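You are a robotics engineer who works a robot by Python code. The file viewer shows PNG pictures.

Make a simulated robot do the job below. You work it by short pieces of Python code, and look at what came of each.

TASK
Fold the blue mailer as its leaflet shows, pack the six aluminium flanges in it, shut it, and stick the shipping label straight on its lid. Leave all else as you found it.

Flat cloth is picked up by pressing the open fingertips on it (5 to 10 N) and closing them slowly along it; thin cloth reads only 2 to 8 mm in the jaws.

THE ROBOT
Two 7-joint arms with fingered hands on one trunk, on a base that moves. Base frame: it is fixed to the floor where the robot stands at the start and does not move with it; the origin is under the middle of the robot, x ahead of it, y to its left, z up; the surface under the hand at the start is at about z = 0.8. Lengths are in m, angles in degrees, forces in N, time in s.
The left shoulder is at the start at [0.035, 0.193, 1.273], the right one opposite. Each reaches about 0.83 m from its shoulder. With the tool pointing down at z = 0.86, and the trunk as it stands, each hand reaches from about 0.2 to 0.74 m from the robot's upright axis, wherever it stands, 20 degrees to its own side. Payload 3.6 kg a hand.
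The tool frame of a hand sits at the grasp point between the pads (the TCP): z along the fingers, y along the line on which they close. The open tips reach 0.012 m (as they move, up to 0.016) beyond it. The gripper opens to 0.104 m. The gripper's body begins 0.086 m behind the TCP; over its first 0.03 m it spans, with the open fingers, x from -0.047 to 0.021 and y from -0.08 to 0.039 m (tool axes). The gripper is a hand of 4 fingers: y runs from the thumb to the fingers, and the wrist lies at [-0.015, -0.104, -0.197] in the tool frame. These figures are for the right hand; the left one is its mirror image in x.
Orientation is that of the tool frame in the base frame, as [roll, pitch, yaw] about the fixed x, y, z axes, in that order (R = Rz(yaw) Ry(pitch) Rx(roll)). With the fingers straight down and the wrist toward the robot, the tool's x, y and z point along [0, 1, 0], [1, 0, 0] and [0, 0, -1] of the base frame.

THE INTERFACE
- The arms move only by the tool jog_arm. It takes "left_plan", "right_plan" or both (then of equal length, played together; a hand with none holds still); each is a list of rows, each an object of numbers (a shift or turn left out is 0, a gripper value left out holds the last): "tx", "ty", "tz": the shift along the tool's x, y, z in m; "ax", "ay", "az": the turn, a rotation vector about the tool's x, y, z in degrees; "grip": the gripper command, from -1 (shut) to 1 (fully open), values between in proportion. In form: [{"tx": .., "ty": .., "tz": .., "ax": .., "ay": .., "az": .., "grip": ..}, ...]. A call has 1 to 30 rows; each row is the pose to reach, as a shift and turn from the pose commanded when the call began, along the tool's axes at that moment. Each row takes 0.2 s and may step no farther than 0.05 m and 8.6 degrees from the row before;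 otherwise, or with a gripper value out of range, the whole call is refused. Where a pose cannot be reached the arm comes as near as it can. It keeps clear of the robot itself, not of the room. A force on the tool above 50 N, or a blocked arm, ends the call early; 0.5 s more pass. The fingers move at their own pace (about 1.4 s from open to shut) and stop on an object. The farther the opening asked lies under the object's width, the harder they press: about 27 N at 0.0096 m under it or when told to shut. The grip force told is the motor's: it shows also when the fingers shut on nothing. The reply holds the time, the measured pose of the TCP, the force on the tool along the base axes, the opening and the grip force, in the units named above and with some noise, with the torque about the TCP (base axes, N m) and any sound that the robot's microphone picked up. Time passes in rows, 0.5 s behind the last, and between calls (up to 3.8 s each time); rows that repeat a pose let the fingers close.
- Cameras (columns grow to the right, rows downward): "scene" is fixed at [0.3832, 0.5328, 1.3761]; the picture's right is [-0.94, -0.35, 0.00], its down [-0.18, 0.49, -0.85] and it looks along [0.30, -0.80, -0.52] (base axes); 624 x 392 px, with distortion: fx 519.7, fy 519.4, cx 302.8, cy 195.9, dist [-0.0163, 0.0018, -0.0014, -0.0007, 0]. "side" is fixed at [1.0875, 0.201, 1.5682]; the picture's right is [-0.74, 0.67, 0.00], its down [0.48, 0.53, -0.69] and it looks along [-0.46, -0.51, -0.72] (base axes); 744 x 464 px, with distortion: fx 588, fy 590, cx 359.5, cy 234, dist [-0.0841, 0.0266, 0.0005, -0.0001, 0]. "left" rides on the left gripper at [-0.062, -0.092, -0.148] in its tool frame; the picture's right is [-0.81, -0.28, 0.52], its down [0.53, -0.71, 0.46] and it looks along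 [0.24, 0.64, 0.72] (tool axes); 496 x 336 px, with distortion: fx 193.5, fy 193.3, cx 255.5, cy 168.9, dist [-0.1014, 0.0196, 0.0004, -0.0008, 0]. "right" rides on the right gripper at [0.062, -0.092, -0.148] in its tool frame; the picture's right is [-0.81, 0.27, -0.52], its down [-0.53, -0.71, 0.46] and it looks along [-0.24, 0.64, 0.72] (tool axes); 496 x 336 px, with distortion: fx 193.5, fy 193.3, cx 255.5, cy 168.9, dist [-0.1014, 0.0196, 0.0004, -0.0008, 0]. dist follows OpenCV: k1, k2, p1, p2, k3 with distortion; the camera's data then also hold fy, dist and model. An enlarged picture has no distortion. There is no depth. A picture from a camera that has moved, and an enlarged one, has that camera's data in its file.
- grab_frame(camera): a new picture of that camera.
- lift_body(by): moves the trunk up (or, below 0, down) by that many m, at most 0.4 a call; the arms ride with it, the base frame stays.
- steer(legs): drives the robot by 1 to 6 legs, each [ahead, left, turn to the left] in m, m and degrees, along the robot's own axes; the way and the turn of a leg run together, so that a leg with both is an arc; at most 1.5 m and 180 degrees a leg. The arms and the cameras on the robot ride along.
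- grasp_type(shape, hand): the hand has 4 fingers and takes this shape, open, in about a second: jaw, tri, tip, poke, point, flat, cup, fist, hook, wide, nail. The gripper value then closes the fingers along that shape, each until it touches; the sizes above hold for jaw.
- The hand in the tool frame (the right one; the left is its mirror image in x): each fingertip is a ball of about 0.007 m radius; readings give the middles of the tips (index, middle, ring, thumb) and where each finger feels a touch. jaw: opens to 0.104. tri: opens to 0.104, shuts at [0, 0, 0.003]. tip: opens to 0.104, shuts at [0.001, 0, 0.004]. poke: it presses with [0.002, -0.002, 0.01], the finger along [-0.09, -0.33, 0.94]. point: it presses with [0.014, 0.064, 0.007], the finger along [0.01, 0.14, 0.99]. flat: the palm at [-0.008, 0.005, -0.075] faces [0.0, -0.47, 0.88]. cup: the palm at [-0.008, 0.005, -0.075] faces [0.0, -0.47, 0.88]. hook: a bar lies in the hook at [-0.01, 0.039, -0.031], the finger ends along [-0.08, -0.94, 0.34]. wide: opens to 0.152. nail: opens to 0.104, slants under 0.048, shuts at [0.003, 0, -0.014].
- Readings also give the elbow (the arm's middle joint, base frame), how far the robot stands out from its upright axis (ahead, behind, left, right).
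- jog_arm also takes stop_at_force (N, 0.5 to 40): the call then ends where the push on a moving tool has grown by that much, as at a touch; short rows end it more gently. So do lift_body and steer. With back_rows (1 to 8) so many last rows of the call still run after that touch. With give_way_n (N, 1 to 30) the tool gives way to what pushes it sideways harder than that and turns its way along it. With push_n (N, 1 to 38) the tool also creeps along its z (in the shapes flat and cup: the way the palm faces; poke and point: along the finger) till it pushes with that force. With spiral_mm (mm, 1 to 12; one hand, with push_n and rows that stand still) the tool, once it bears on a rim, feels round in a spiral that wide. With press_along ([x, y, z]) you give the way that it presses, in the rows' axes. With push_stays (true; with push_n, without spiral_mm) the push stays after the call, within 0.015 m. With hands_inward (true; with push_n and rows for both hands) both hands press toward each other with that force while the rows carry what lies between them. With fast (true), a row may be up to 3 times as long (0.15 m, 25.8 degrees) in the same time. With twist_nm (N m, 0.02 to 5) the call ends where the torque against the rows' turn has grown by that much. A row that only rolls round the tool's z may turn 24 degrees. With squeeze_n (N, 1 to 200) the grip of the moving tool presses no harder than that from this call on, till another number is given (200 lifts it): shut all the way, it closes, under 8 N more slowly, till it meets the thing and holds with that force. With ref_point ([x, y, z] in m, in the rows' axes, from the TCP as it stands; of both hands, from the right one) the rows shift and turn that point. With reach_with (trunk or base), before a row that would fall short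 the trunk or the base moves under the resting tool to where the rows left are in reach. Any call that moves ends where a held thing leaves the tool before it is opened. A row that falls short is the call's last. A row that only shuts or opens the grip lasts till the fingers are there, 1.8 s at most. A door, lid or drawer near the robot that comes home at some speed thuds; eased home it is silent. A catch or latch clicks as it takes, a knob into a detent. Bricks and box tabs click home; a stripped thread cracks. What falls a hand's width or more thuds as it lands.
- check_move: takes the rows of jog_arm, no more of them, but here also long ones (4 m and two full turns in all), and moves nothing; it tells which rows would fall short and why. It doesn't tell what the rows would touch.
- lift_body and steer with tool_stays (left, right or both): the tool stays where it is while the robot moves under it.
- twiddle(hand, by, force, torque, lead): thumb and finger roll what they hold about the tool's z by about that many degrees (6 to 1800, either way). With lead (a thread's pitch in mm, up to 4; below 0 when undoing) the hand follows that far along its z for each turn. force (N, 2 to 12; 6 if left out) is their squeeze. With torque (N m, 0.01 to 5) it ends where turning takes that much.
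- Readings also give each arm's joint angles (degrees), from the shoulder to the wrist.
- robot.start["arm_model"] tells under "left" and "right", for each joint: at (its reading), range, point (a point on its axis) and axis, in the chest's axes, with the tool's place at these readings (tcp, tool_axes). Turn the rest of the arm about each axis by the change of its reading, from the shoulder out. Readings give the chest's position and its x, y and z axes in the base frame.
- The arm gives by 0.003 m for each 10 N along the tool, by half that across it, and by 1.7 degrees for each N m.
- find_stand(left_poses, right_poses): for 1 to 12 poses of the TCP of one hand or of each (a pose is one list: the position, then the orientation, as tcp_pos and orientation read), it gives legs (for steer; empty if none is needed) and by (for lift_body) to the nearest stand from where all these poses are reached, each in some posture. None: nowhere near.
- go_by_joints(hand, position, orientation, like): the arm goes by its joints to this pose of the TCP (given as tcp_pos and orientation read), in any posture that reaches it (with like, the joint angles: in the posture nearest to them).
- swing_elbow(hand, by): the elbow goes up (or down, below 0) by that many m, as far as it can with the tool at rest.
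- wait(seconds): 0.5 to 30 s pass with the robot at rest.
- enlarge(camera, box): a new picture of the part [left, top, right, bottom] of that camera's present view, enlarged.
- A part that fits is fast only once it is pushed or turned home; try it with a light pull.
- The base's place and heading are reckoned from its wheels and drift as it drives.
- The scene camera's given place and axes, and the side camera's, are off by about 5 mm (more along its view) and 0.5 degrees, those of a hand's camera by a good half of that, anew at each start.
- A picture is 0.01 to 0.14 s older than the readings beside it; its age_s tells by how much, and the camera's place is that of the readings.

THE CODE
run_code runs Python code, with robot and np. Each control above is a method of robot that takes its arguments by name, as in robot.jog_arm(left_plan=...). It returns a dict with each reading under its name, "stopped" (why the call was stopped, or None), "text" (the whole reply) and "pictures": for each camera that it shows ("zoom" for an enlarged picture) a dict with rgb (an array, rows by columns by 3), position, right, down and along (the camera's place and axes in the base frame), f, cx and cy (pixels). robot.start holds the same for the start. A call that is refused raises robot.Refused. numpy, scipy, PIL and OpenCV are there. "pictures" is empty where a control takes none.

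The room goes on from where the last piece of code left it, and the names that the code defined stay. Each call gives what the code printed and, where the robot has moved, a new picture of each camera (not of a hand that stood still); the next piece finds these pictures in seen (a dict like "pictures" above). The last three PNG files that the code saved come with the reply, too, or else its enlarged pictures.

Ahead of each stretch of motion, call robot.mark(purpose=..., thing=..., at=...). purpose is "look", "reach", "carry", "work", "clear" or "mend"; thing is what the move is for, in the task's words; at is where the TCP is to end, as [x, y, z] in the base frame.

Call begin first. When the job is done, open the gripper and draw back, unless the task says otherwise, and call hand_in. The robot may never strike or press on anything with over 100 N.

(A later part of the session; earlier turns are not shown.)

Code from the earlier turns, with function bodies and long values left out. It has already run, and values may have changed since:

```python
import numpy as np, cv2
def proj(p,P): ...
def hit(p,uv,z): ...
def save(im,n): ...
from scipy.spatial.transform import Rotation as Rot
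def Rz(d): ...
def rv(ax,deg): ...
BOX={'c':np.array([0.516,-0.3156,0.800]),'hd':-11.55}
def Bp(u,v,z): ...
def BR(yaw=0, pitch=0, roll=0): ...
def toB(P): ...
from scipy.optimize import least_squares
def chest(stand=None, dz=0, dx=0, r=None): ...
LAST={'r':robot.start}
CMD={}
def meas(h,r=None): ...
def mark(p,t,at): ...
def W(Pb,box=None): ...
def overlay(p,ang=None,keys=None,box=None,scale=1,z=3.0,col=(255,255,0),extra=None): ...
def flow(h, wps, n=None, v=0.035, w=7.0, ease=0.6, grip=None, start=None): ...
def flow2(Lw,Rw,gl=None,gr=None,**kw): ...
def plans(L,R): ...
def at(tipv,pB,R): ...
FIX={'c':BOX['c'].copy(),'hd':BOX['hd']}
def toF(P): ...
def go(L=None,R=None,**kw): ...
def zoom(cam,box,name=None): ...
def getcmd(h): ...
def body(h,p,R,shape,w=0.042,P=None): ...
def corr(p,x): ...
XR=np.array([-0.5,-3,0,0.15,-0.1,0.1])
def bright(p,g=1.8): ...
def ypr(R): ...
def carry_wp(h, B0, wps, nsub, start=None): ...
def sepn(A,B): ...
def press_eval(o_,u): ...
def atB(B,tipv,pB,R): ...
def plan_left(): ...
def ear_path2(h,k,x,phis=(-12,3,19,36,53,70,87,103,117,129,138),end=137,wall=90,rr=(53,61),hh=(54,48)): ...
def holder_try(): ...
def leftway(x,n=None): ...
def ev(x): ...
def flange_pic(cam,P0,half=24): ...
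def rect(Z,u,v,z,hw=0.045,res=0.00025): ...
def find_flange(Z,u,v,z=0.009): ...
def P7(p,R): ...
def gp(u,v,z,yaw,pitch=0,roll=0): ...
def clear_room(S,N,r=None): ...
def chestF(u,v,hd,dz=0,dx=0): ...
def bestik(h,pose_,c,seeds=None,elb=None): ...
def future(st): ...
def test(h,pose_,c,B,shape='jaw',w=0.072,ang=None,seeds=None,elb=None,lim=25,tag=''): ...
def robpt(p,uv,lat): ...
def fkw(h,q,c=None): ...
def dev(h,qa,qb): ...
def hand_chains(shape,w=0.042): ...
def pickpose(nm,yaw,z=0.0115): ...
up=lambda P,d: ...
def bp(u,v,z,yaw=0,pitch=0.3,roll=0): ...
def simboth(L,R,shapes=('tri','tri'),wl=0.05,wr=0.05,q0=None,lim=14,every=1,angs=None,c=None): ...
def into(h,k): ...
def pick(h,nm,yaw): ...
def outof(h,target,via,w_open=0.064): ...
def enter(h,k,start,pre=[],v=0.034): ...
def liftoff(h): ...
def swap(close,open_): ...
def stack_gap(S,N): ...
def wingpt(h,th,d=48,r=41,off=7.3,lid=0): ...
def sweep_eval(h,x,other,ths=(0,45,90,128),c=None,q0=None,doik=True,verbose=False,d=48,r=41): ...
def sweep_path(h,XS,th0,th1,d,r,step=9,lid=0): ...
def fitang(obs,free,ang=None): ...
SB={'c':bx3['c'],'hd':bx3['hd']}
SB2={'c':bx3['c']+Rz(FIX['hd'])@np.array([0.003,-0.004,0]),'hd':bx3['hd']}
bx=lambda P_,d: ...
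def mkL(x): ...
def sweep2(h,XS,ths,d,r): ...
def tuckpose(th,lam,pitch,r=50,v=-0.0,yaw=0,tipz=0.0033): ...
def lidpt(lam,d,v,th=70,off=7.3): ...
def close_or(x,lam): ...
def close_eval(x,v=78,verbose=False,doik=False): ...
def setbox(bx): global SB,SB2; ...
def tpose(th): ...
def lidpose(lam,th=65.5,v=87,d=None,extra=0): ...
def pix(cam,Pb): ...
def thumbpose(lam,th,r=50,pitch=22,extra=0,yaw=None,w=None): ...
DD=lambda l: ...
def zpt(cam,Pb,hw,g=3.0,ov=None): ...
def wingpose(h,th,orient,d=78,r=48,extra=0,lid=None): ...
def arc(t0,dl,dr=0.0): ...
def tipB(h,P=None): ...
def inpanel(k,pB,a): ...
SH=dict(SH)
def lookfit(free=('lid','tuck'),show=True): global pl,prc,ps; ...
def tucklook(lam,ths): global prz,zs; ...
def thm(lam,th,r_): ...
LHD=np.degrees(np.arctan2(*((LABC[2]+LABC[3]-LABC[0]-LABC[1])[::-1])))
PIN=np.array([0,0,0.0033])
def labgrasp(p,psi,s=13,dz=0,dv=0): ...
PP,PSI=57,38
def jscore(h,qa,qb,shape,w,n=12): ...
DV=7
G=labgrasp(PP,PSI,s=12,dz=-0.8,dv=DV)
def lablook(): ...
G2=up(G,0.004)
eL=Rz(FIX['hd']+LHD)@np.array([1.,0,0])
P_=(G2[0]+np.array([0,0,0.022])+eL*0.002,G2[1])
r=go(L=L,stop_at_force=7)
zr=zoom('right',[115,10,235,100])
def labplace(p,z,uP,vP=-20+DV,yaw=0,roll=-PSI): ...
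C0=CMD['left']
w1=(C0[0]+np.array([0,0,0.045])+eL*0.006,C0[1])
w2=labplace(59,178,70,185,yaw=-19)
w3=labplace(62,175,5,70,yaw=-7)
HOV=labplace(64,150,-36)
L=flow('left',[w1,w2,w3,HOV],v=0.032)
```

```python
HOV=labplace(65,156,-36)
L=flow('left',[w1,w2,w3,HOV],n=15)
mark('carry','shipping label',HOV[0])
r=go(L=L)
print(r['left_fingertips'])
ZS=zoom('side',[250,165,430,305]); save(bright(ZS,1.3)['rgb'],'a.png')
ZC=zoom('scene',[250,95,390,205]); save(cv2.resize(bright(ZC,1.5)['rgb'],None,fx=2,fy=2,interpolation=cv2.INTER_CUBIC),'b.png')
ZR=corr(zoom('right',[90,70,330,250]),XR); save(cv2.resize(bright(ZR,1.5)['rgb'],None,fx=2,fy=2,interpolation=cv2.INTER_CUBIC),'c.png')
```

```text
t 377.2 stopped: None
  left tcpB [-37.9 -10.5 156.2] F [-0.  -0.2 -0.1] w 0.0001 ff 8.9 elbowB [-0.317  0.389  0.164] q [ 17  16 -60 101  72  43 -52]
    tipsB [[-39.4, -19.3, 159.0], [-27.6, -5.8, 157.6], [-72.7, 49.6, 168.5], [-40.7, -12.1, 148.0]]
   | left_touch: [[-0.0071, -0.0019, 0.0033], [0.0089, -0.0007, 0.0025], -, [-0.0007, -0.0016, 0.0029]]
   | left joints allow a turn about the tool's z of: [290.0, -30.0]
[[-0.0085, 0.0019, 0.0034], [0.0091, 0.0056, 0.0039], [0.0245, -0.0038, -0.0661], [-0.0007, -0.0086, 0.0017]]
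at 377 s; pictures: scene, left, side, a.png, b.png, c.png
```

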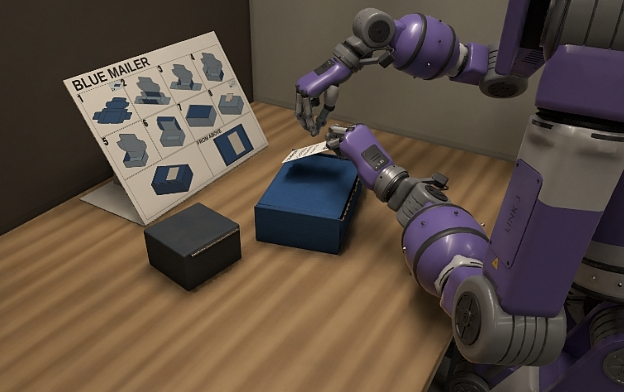

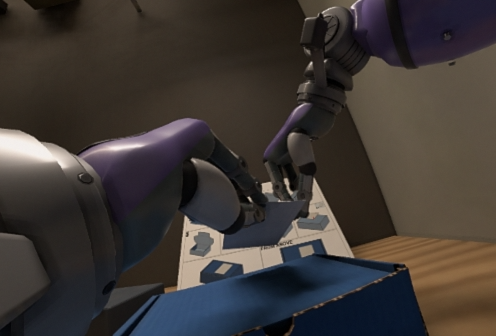

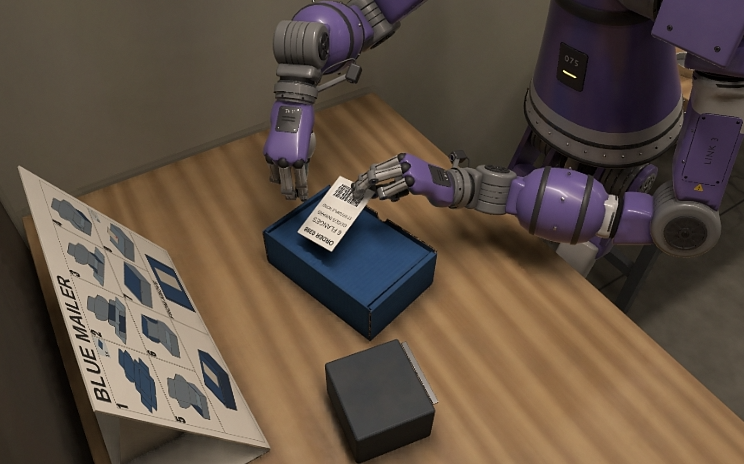

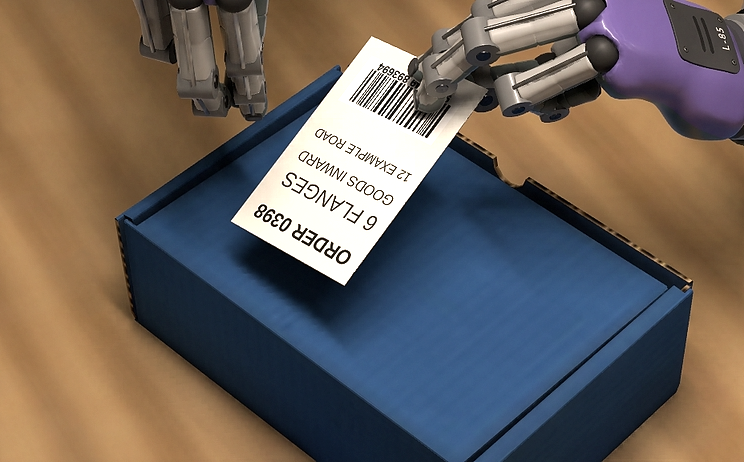

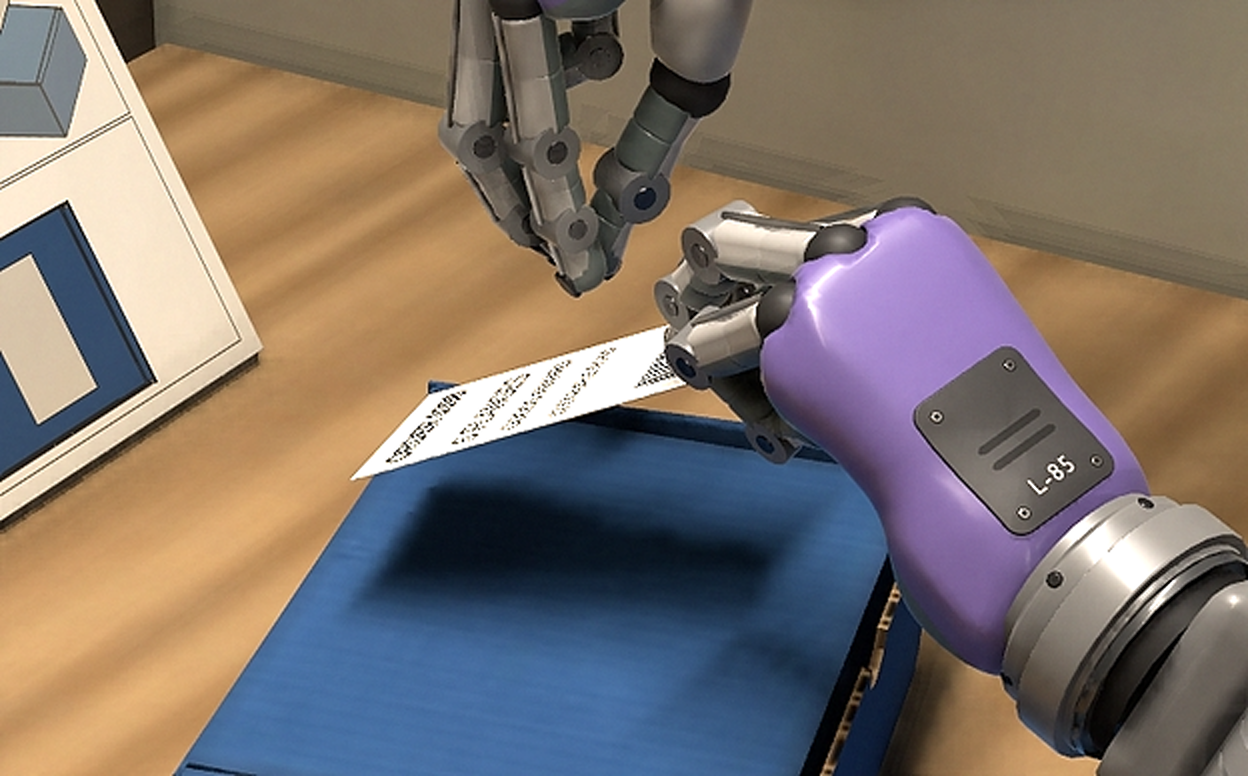

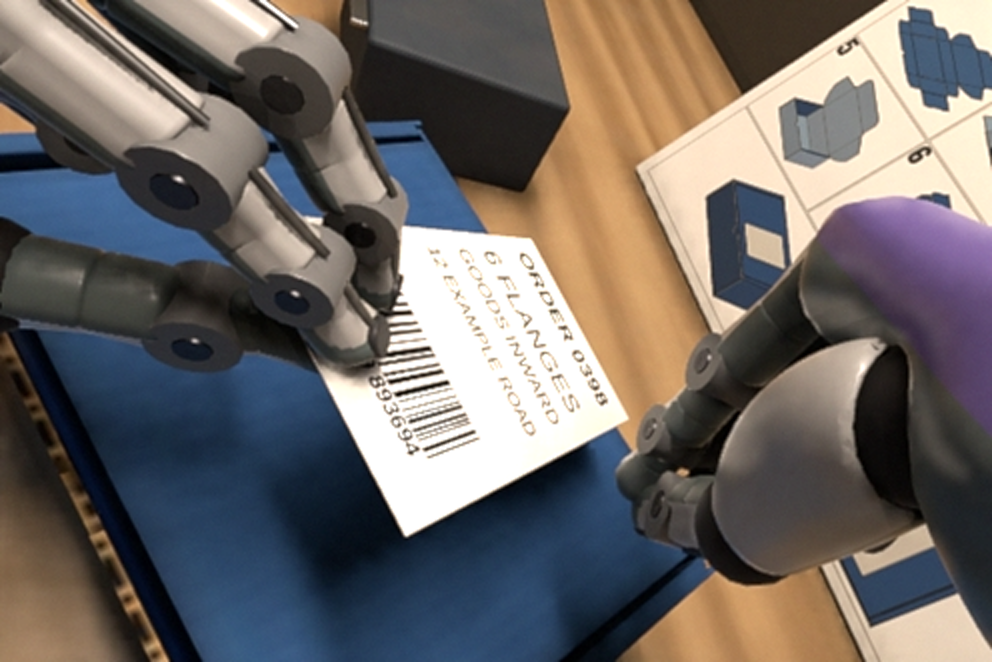

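```python
ps=zoom('side',[240,150,460,350])
SH['left']=('tri',0.0); SH['right']=('tri',0.0)
# box pose from clear corners in the side picture (ridge tops and foot)
SC={'bR':((77,-118.5,79.5),(115,218)),'fR':((-77,-118.5,79.5),(338,65)),'fL':((-77,118.5,79.5),(692,287)),'bRf':((77,-118.5,0),(136,320)),'fLf':((-77,118.5,0),(681,382))}
for k,(p_,uv) in SC.items(): print(k,proj(ZS,W(np.array([p_])/1000,SB))[0].round(1),uv)
LC={'nearL':(-57,38,0),'nearR':(-57,-38,0),'farR':(57,-38,0),'farL':(57,38,0)}
def labfit(obs,x0=(0,-20,130,0,20,0)):
    def pose(x): return np.array(x[:3]),Rot.from_euler('ZYX',x[3:],degrees=True).as_matrix()
    def res(x):
        t,R_=pose(x); out=[]
        for p,B,k,uv in obs:
            Pw=W((np.array([LC[k]])@R_.T+t)/1000,B); dist=np.linalg.norm(Pw[0]-p['position']); out.append((proj(p,Pw)[0]-np.array(uv))*dist/p['f']*1000)
        return np.concatenate(out)
    s=least_squares(res,np.array(x0,float)); t,R_=pose(s.x)
    print('label centre',t.round(1),'yaw,pitch,roll',s.x[3:].round(1),'res mm',res(s.x).round(1)); print('   ',{k:(np.array(v)@R_.T+t).round(1).tolist() for k,v in LC.items()}); return t,R_
oS=[(ZS,SB,'nearR',(372,37)),(ZS,SB,'farR',(231,221)),(ZS,SB,'farL',(345,285))]
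oC=[(ZC,SB2,'farL',(175,240)),(ZC,SB2,'farR',(216.5,194))]
oR=[(ZR,BOX,'nearR',(203,268)),(ZR,BOX,'farR',(314,209.5)),(ZR,BOX,'farL',(265,119))]
labfit(oS+oC); labfit(oS+oR); LT,LR=labfit(oS+oC+oR)
save(overlay(bright(ZS,1.6),box=SB,keys=['lid','sideL','sideR','back','front'],z=0),'a.png'); save(overlay(bright(ZC,1.8),box=SB2,keys=['lid','sideL','sideR','back','front'],z=0,scale=2),'b.png'); save(overlay(bright(ZR,1.8),keys=['lid','sideL','sideR','back','front'],z=0,scale=2),'c.png')
```

```text
bR [120.5 213.2] (115, 218)
fR [339.5  62.5] (338, 65)
fL [690.7 285.3] (692, 287)
bRf [138.3 318.8] (136, 320)
fLf [675.9 390.3] (681, 382)
label centre [  6.8 -19.3 135. ] yaw,pitch,roll [ 3.7 21.9  7.9] res mm [ 0.5 -0.3 -0.3 -1.5 -0.3 -0.8  0.1  0.5 -1.7  1.5]
    {'nearL': [-46.4, 15.0, 161.1], 'nearR': [-45.4, -60.4, 151.4], 'farR': [60.1, -53.5, 109.0], 'farL': [59.1, 21.9, 118.7]}
label centre [  5.6 -18.8 133.6] yaw,pitch,roll [ 4.3 21.9  9.4] res mm [ 1.5  0.9  1.6  0.   1.2 -0.7  1.6  0.2  0.7 -0.4  1.2  1.5]
    {'nearL': [-47.6, 14.8, 160.6], 'nearR': [-46.6, -60.3, 149.0], 'farR': [58.9, -52.4, 106.6], 'farL': [57.9, 22.7, 118.1]}
label centre [  5.5 -18.9 134.2] yaw,pitch,roll [ 4.  21.2  8.6] res mm [ 1.8  0.5  1.  -1.2  0.9 -1.3  1.   0.7 -0.9  2.6  1.3 -0.   1.9 -0.9  1.8  1.1]
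    {'nearL': [-48.0, 15.1, 160.1], 'nearR': [-47.0, -60.1, 149.5], 'farR': [59.1, -52.8, 108.3], 'farL': [58.0, 22.4, 118.9]}
at 377 s; pictures: a.png, b.png, c.png
```

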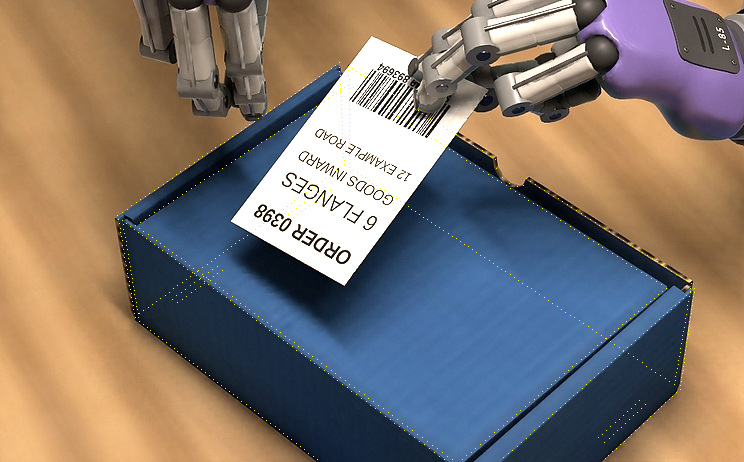

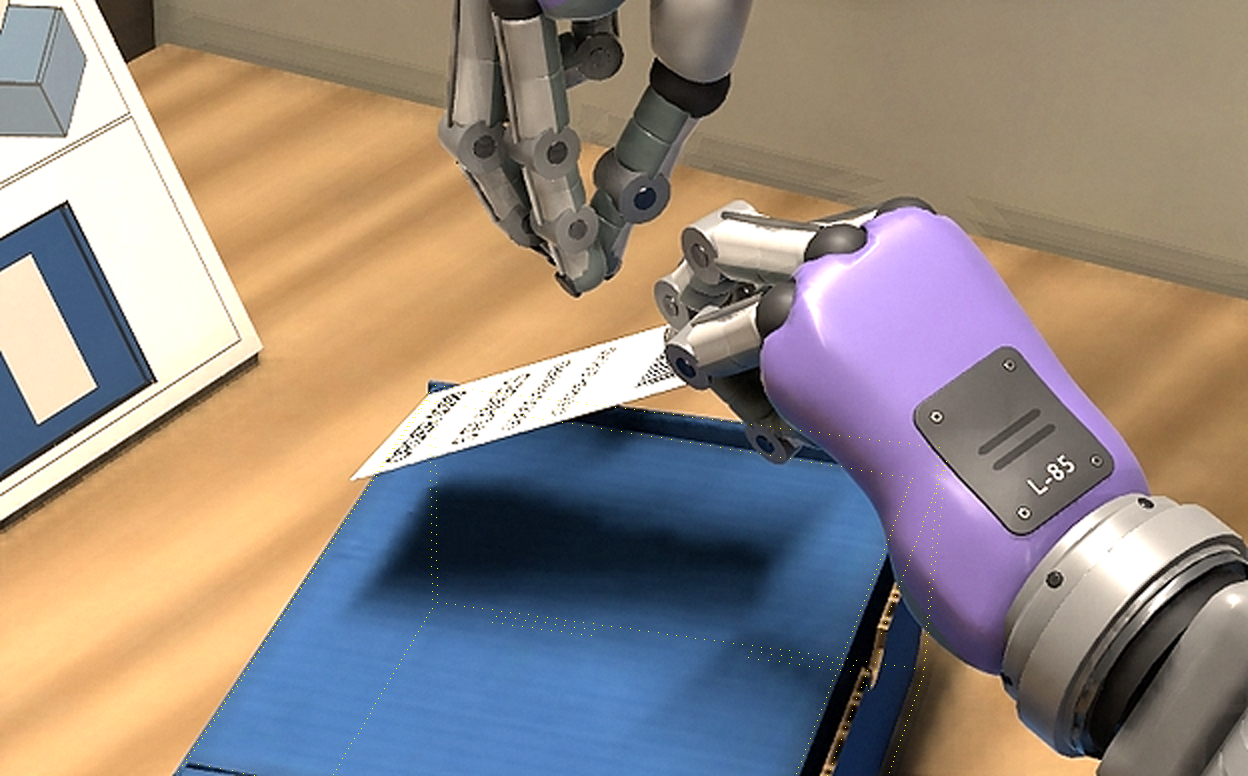

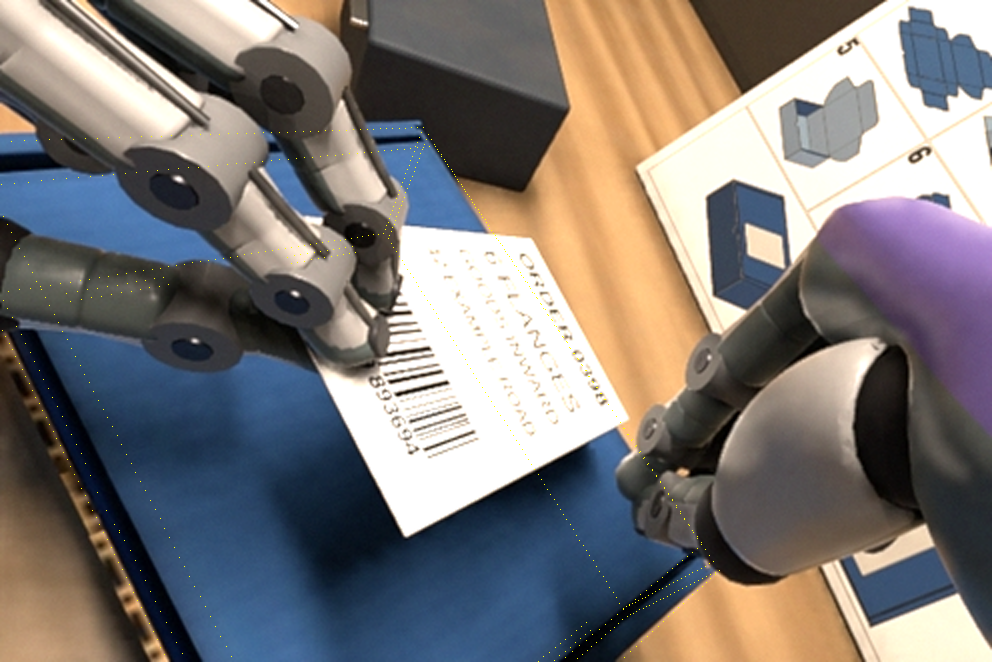

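```python
Rb=Rz(BOX['hd'])
def inhand(t,R_):
    p,Rh=meas('left'); return Rh.T@(Bp(*(t/1000))-p),Rh.T@Rb@R_
LH=inhand(np.array([6,-19,134.3]),Rot.from_euler('ZYX',[4,21.6,8.6],degrees=True).as_matrix()); print((LH[0]*1000).round(1))
def hand_for(tau,far=(57,-20,80.5),yaw=0,roll=0,LH_=None):
    LH_=LH_ or LH; R_=Rot.from_euler('ZYX',[yaw,tau,roll],degrees=True).as_matrix(); t=np.array(far)-R_@np.array([57,0,0])
    Rh=Rb@R_@LH_[1].T; return (Bp(*(t/1000))-Rh@LH_[0],Rh)
ch=chest(r=LAST['r']); qL=np.array(LAST['r']['left_joint angles'],float)
def tabclear(P,q):
    S,N=body('left',*P,'tri',0.0,bestik('left',P,ch,[q])[2]); return {g:round(float((toF(S[N==g,:3])[:,2]-S[N==g,3]).min()*1000)) for g in ('wrist','cam','forearm','flange')}
for tau in (21,24,27):
    P=hand_for(tau); print(tau,(toB(P[0]+P[1]@PIN)*1000).round(1),ypr(P[1]).round(1),tabclear(P,qL)); test('left',P,ch,BOX,shape='tri',w=0,seeds=[qL],lim=20)
print(tabclear(CMD['left'],qL))
for z,p in ((94,57),(94,54),(92,52)):
    P=labplace(p,z,-44); print(z,p,tabclear(P,qL)); test('left',P,ch,BOX,shape='tri',w=0,seeds=[qL],lim=20)
```

```text
[23.7 -1.2 43.7]
21 [-37.9 -10.2 119.9] [ 16.   64.6 -56.9] {'wrist': 21, 'cam': 71, 'forearm': 27, 'flange': 55}
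     e0 [ 22  16 -66  87  63  55 -31] elb [-249.  341.  168.] d 0.475 
24 [-35.7 -10.2 124.9] [ 14.5  61.7 -55.2] {'wrist': 36, 'cam': 87, 'forearm': 35, 'flange': 66}
     e0 [ 20  16 -64  91  66  52 -34] elb [-256.  343.  168.] d 0.463 
27 [-33.3 -10.2 129.7] [ 13.2  58.8 -53.7] {'wrist': 50, 'cam': 102, 'forearm': 44, 'flange': 77}
     e0 [ 19  16 -62  94  70  48 -37] elb [-262.  343.  167.] d 0.451 
{'wrist': 79, 'cam': 117, 'forearm': 62, 'flange': 107}
94 57 {'wrist': 42, 'cam': 83, 'forearm': 38, 'flange': 62}
     e0 [ 16  15 -61  93  73  44 -45] elb [-275.  337.  165.] d 0.454 lid/thumb3:7 front/thumb2:8 lid/thumb2:9 tuck/thumb2:11 tuck/thumb3:12 front/thumb3:13 lid/middle2:15
94 54 {'wrist': 51, 'cam': 93, 'forearm': 44, 'flange': 69}
     e0 [ 15  15 -59  96  77  41 -49] elb [-282.  335.  165.] d 0.446 lid/thumb3:7 front/thumb2:9 lid/thumb2:11 tuck/thumb3:13 tuck/thumb2:13 front/thumb3:14 lid/middle2:14
92 52 {'wrist': 56, 'cam': 98, 'forearm': 46, 'flange': 71}
     e0 [ 14  15 -58  97  80  40 -51] elb [-285.  334.  165.] d 0.443 lid/thumb3:5 front/thumb2:9 lid/thumb2:9 tuck/thumb3:12 tuck/thumb2:12 lid/middle2:12 front/thumb3:13
at 377 s; pictures: none, as the robot has not moved
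```

```python
P1=hand_for(24,far=(56.5,-20,82.5))
L=flow('left',[P1],n=6)
mark('carry','shipping label',P1[0])
r=go(L=L)
ZS=zoom('side',[250,175,400,295]); save(bright(ZS,1.3)['rgb'],'a.png')
ZC=zoom('scene',[250,110,380,205]); save(cv2.resize(bright(ZC,1.5)['rgb'],None,fx=2,fy=2,interpolation=cv2.INTER_CUBIC),'b.png')
ZR=corr(zoom('right',[110,110,290,250]),XR); save(cv2.resize(bright(ZR,1.5)['rgb'],None,fx=2,fy=2,interpolation=cv2.INTER_CUBIC),'c.png')
```

```text
t 378.9 stopped: None
  left tcpB [-38.1  -8.5 127.3] F [ 0.7  0.9 -0.4] w 0.0001 ff 9.1 elbowB [-0.307  0.381  0.166] q [ 20  16 -64  92  66  51 -34]
    tipsB [[-39.6, -16.8, 131.4], [-27.7, -3.8, 127.6], [-71.9, 53.3, 132.3], [-41.2, -11.2, 119.5]]
   | left_touch: [[-0.0067, -0.0021, 0.0035], [0.0103, -0.0001, 0.0035], -, [-0.0005, -0.0027, 0.0034]]
   | left joints allow a turn about the tool's z of: [290.0, -40.0]
at 379 s; pictures: scene, left, side, a.png, b.png, c.png
```

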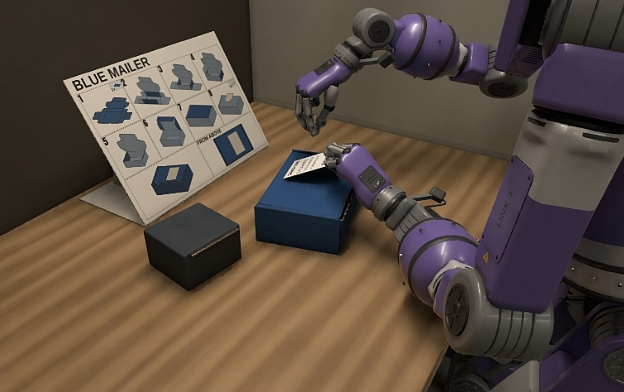

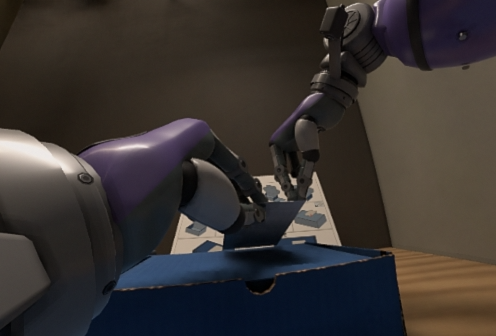

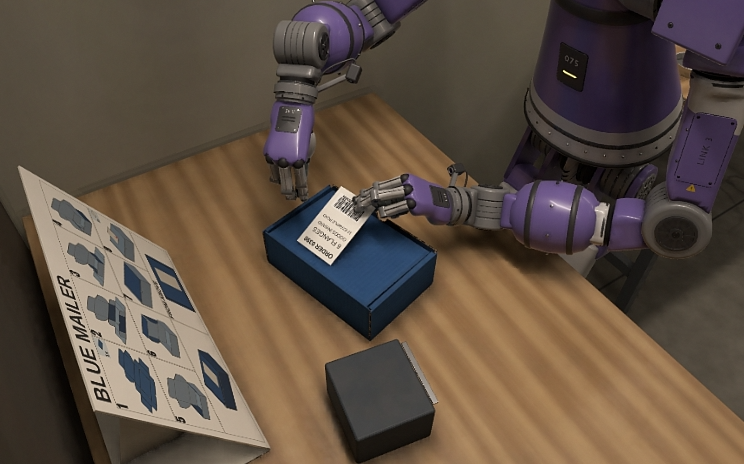

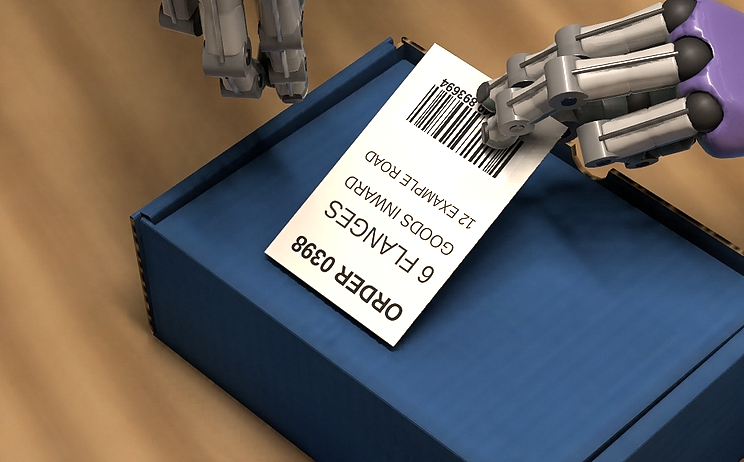

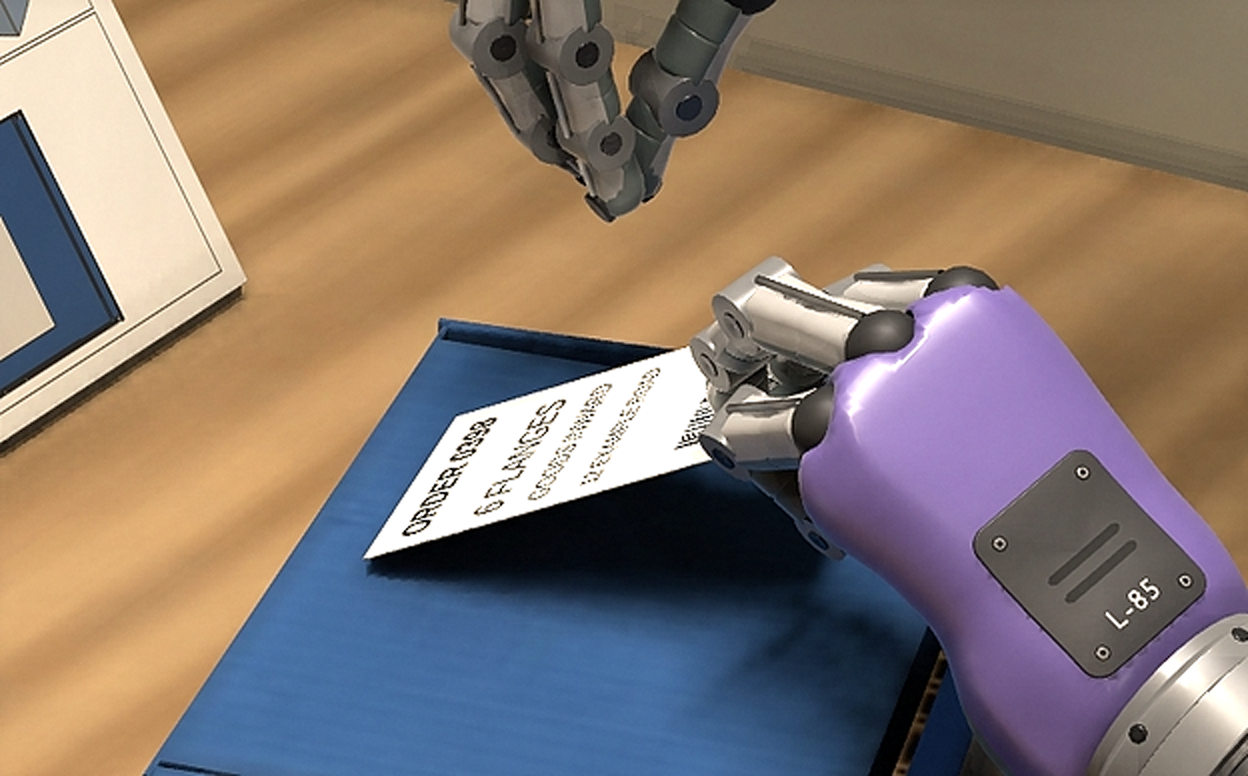

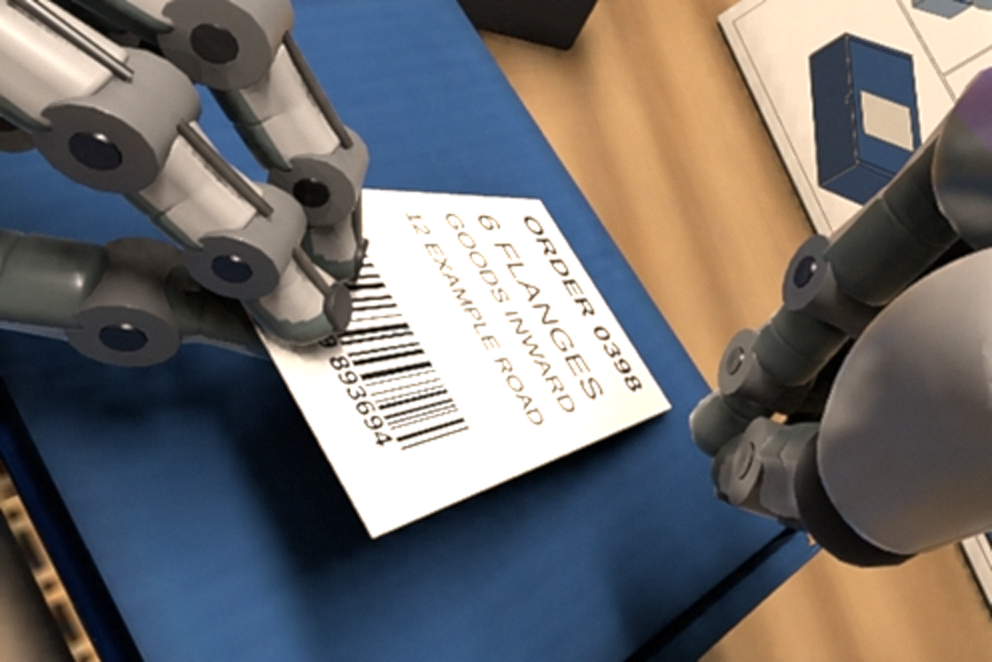

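```python
oS=[(ZS,SB,'nearR',(435,43)),(ZS,SB,'farR',(264,252)),(ZS,SB,'farL',(393,347))]
oC=[(ZC,SB2,'farL',(363/2,559/2)),(ZC,SB2,'farR',(457/2,416/2))]
oR=[(ZR,BOX,'nearR',(373/2,538/2)),(ZR,BOX,'farR',(671/2,408/2)),(ZR,BOX,'farL',(541/2,200/2))]
labfit(oS+oC); labfit(oS+oR); LT,LR=labfit(oS+oC+oR)
def hb(p,uv,z,B): return ((hit(p,uv,0.8+z/1000)-B['c'])@Rz(B['hd'])*1000).round(1)
print('side back edge',hb(ZS,(152,225),79,SB),hb(ZS,(470,461),79,SB),'ridge bR',hb(ZS,(130,216),79.5,SB),'fR',hb(ZS,(390,37),79.5,SB))
print('scene back edge',hb(ZC,(440/2,337/2),79,SB2),hb(ZC,(160/2,762/2),79,SB2),'ridge',hb(ZC,(440/2,319/2),79.5,SB2))
print('right back edge',hb(ZR,(458/2,0),79,BOX),hb(ZR,(712/2,390/2),79,BOX),hb(ZR,(800/2,530/2),79,BOX))
for z in (79,82): print(z,hb(ZS,(264,252),z,SB),hb(ZS,(393,347),z,SB),hb(ZC,(457/2,416/2),z,SB2),hb(ZC,(363/2,559/2),z,SB2))
zl=zoom('left',[205,195,345,290]); save(cv2.resize(bright(zl,2.5)['rgb'],None,fx=2,fy=2,interpolation=cv2.INTER_CUBIC),'a.png')
zs=zoom('side',[250,170,450,350]); 
g=np.arange(-130,130,0.33); U,V=np.meshgrid(-g[100:-100],-g,indexing='ij'); Pw=W(np.c_[U.ravel(),V.ravel(),np.full(U.size,79)]/1000,SB); uv=proj(zs,Pw).reshape(*U.shape,2).astype(np.float32)
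im=cv2.remap(bright(zs,1.7)['rgb'],uv[...,0],uv[...,1],cv2.INTER_LINEAR)
def mm(u,v): return (int(round((130-v)/0.33)),int(round((130-u)/0.33-100)))
cv2.rectangle(im,mm(57,18),mm(-57,-58),(255,0,0),1); cv2.rectangle(im,mm(77,118.5),mm(-77,-118.5),(255,255,0),1); save(im,'b.png')
```

```text
label centre [  6.4 -21.1 106.6] yaw,pitch,roll [-0.4 25.1 -0. ] res mm [ 0.1 -0.1 -0.  -0.8 -0.2 -0.9 -0.4  0.6 -0.7  0.7]
    {'nearL': [-44.9, 17.3, 130.8], 'nearR': [-45.5, -58.7, 130.8], 'farR': [57.7, -59.5, 82.4], 'farL': [58.3, 16.5, 82.4]}
label centre [  4.6 -21.1 104.5] yaw,pitch,roll [-0.1 24.3  1. ] res mm [ 1.5  1.3  1.4 -0.1  1.  -1.   1.7  0.2  0.6 -0.2  1.   1.2]
    {'nearL': [-47.0, 17.1, 128.6], 'nearR': [-47.7, -58.9, 127.4], 'farR': [56.2, -59.2, 80.5], 'farL': [56.9, 16.8, 81.7]}
label centre [  4.7 -21.1 105. ] yaw,pitch,roll [-0.2 23.7  0.6] res mm [ 1.6  1.1  1.  -0.8  0.8 -1.4  0.6  0.8  0.3  1.6  1.6  0.1  1.5 -0.8  1.6  0.7]
    {'nearL': [-47.2, 17.1, 128.3], 'nearR': [-47.8, -58.9, 127.6], 'farR': [56.6, -59.2, 81.8], 'farL': [57.2, 16.8, 82.5]}
side back edge [  77.9 -107.5   79. ] [77.8 77.7 79. ] ridge bR [  81.  -118.    79.5] fR [ -75.2 -117.9   79.5]
scene back edge [  76.3 -109.5   79. ] [ 76.1 108.3  79. ] ridge [  79.1 -118.8   79.5]
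right back edge [ 76.2 102.2  79. ] [ 73.9 -60.4  79. ] [  72.1 -111.1   79. ]
79 [ 56.4 -61.3  79. ] [56.9 15.2 79. ] [ 59.4 -67.6  79. ] [60.3  9.3 79. ]
82 [ 58.2 -59.   82. ] [58.7 17.1 82. ] [ 57.8 -62.1  82. ] [58.6 14.4 82. ]
at 379 s; pictures: a.png, b.png
```

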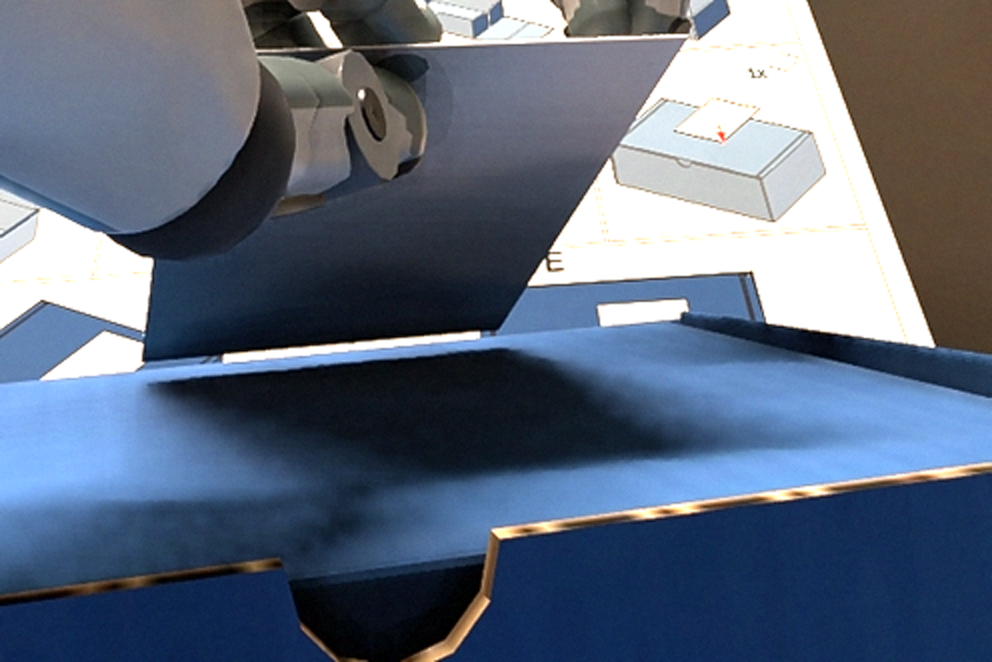

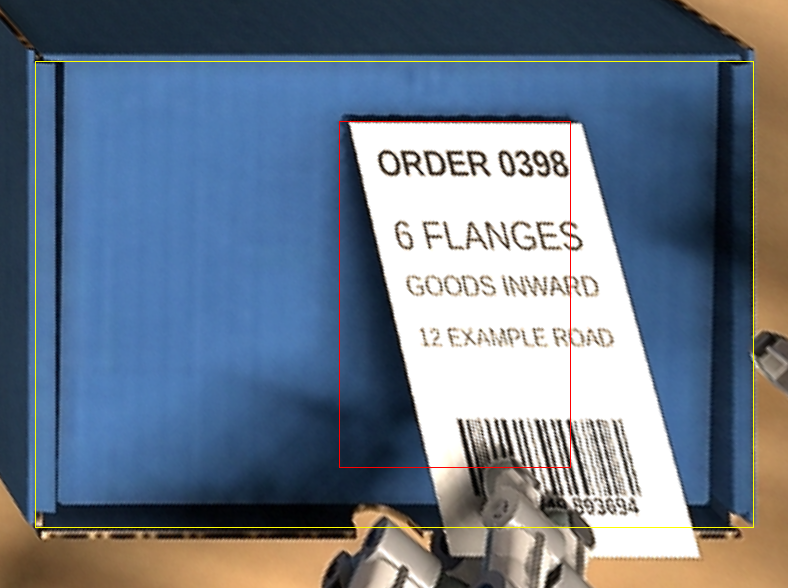

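```python
pin0=toB(CMD['left'][0]+CMD['left'][1]@PIN)*1000; R0l=CMD['left'][1]; FE=np.array([57.3,0,82.0]); d0=pin0-FE; rad=np.hypot(d0[0],d0[2]); a0=np.degrees(np.arctan2(d0[2],-d0[0])); print(pin0.round(1),rad,a0)
vB=Rb@np.array([0,1.,0])
def lowpose(a,dp,dz=0,du=0):
    p=np.array([57.3-rad*np.cos(np.radians(a))+du,pin0[1]+1.5,78.3+rad*np.sin(np.radians(a))+dz]); R_=rv(vB,dp)@R0l
    return at(PIN,p/1000,R_)
Lw=[lowpose(a0,0),lowpose(19,2.5),lowpose(14,5),lowpose(9,8)]
print([((toB(x[0]+x[1]@PIN)*1000).round(1).tolist(),ypr(x[1]).round(0).tolist(),tabclear(x,qL)['wrist']) for x in Lw])
print(LAST['r']['right_fingertips'], getcmd('right'))
Tt=np.array(LAST['r']['right_fingertips']); FNG=(Tt[0]+Tt[1])/2
OR=BR(36,-3,0)
Rw=[at(FNG,np.array([38,-45,128])/1000,BR(34,0,0)),at(FNG,np.array([44,-22,97])/1000,OR)]
L,R=flow2(Lw,Rw,n=None,v=0.012,w=3) if False else (flow('left',Lw,n=9,ease=0.6),flow('right',Rw,n=9))
qq=simboth(L,R,shapes=('tri','tri'),wl=0.0,wr=0.0,lim=20,every=2)
```

```text
[-36.2 -10.2 126.9] 103.71476081679384 25.628871601093376
[([-36.2, -8.7, 123.2], [14.0, 62.0, -55.0], 34), ([-40.8, -8.7, 112.1], [13.0, 59.0, -54.0], 31), ([-43.3, -8.7, 103.4], [12.0, 57.0, -53.0], 30), ([-45.1, -8.7, 94.5], [12.0, 54.0, -52.0], 30)]
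[[0.0084, 0.0022, 0.0039], [-0.0087, 0.0023, 0.0033], [-0.0246, -0.0037, -0.066], [-0.0005, -0.0035, 0.0021]] [ 0.689  -0.7649 -0.3934]
0 hh67 L [-38  -7 125] [ 20  16 -64  91  65  52 -33] e0 elb [-258  343  167]  
        R [ 24 -79 145] [ 38  38 -24 112  51 -71  -7] e0 elb [-109 -276  248] 
2 hh66 L [-42  -6 116] [ 19  16 -64  90  66  51 -33] e0 elb [-261  342  167]  
        R [ 31 -62 140] [ 40  36 -27 110  49 -73  -6] e0 elb [ -96 -260  245] 
4 hh64 L [-45  -6 107] [ 18  16 -63  90  68  50 -33] e0 elb [-266  340  166] front/thumb2:15 lid/thumb3:18 lid/thumb2:19 
        R [ 37 -43 130] [ 43  32 -30 107  47 -75  -6] e0 elb [ -85 -243  242] 
6 hh63 L [-47  -6 100] [ 17  15 -63  91  69  49 -34] e0 elb [-269  339  166] front/thumb2:10 lid/thumb3:11 lid/thumb2:12 
        R [ 41 -30 114] [ 44  30 -33 104  45 -75  -7] e0 elb [ -79 -230  238] 
8 hh61 L [-47  -6  96] [ 17  15 -63  91  71  49 -34] e0 elb [-272  338  166] front/thumb2:6 lid/thumb3:7 lid/thumb2:9 
        R [ 42 -23 101] [ 44  28 -34 102  44 -74  -7] e0 elb [ -78 -222  235] lid/middle2:10 lid/index2:12 lid/thumb3:14
at 379 s; pictures: scene, side
```

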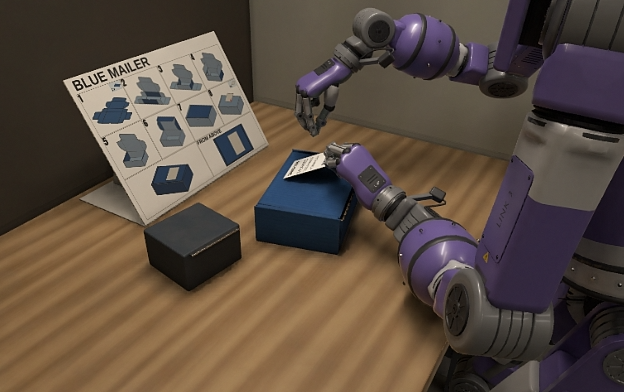

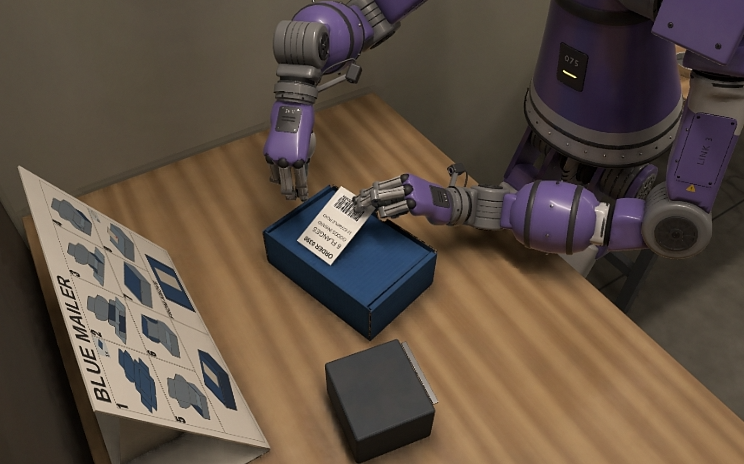

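```python
mark('carry','shipping label',L[-1][0])
r=go(L=L,R=R)
def lablook2():
    global ZS,ZC,ZR
    ZS=zoom('side',[250,175,400,295]); save(bright(ZS,1.3)['rgb'],'a.png')
    ZC=zoom('scene',[250,115,380,210]); save(cv2.resize(bright(ZC,1.5)['rgb'],None,fx=2,fy=2,interpolation=cv2.INTER_CUBIC),'b.png')
    ZR=corr(zoom('right',[110,150,350,330]),XR); save(cv2.resize(bright(ZR,1.5)['rgb'],None,fx=2,fy=2,interpolation=cv2.INTER_CUBIC),'c.png')
lablook2()
```

```text
t 381.2 stopped: None
  left tcpB [-47.3  -6.1  96.2] F [-0.1  0.5  0.7] w 0.0008 ff 9.2 elbowB [-0.321  0.383  0.165] q [ 17  15 -62  91  70  48 -34]
    tipsB [[-49.0, -13.2, 98.4], [-37.6, -2.5, 96.2], [-80.3, 55.6, 105.9], [-51.0, -8.2, 87.5]]
  right tcpB [ 42.2 -21.5 101.1] F [0.4 1.1 0.3] w 0.0 ff 13.6 elbowB [-0.281 -0.211  0.234] q [ 44  29 -34 102  45 -74  -8]
    tipsB [[38.8, -13.5, 97.1], [49.1, -27.3, 97.7], [56.4, -41.6, 167.2], [39.6, -24.0, 99.2]]
   | left_touch: [[-0.0046, -0.0045, 0.0033], [0.0113, 0.0033, 0.0077], -, [-0.0007, -0.006, -0.0006]]
   | left joints allow a turn about the tool's z of: [310.0, -30.0]
   | right joints allow a turn about the tool's z of: [130.0, -160.0]
at 381 s; pictures: scene, right, left, side, a.png, b.png, c.png
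```

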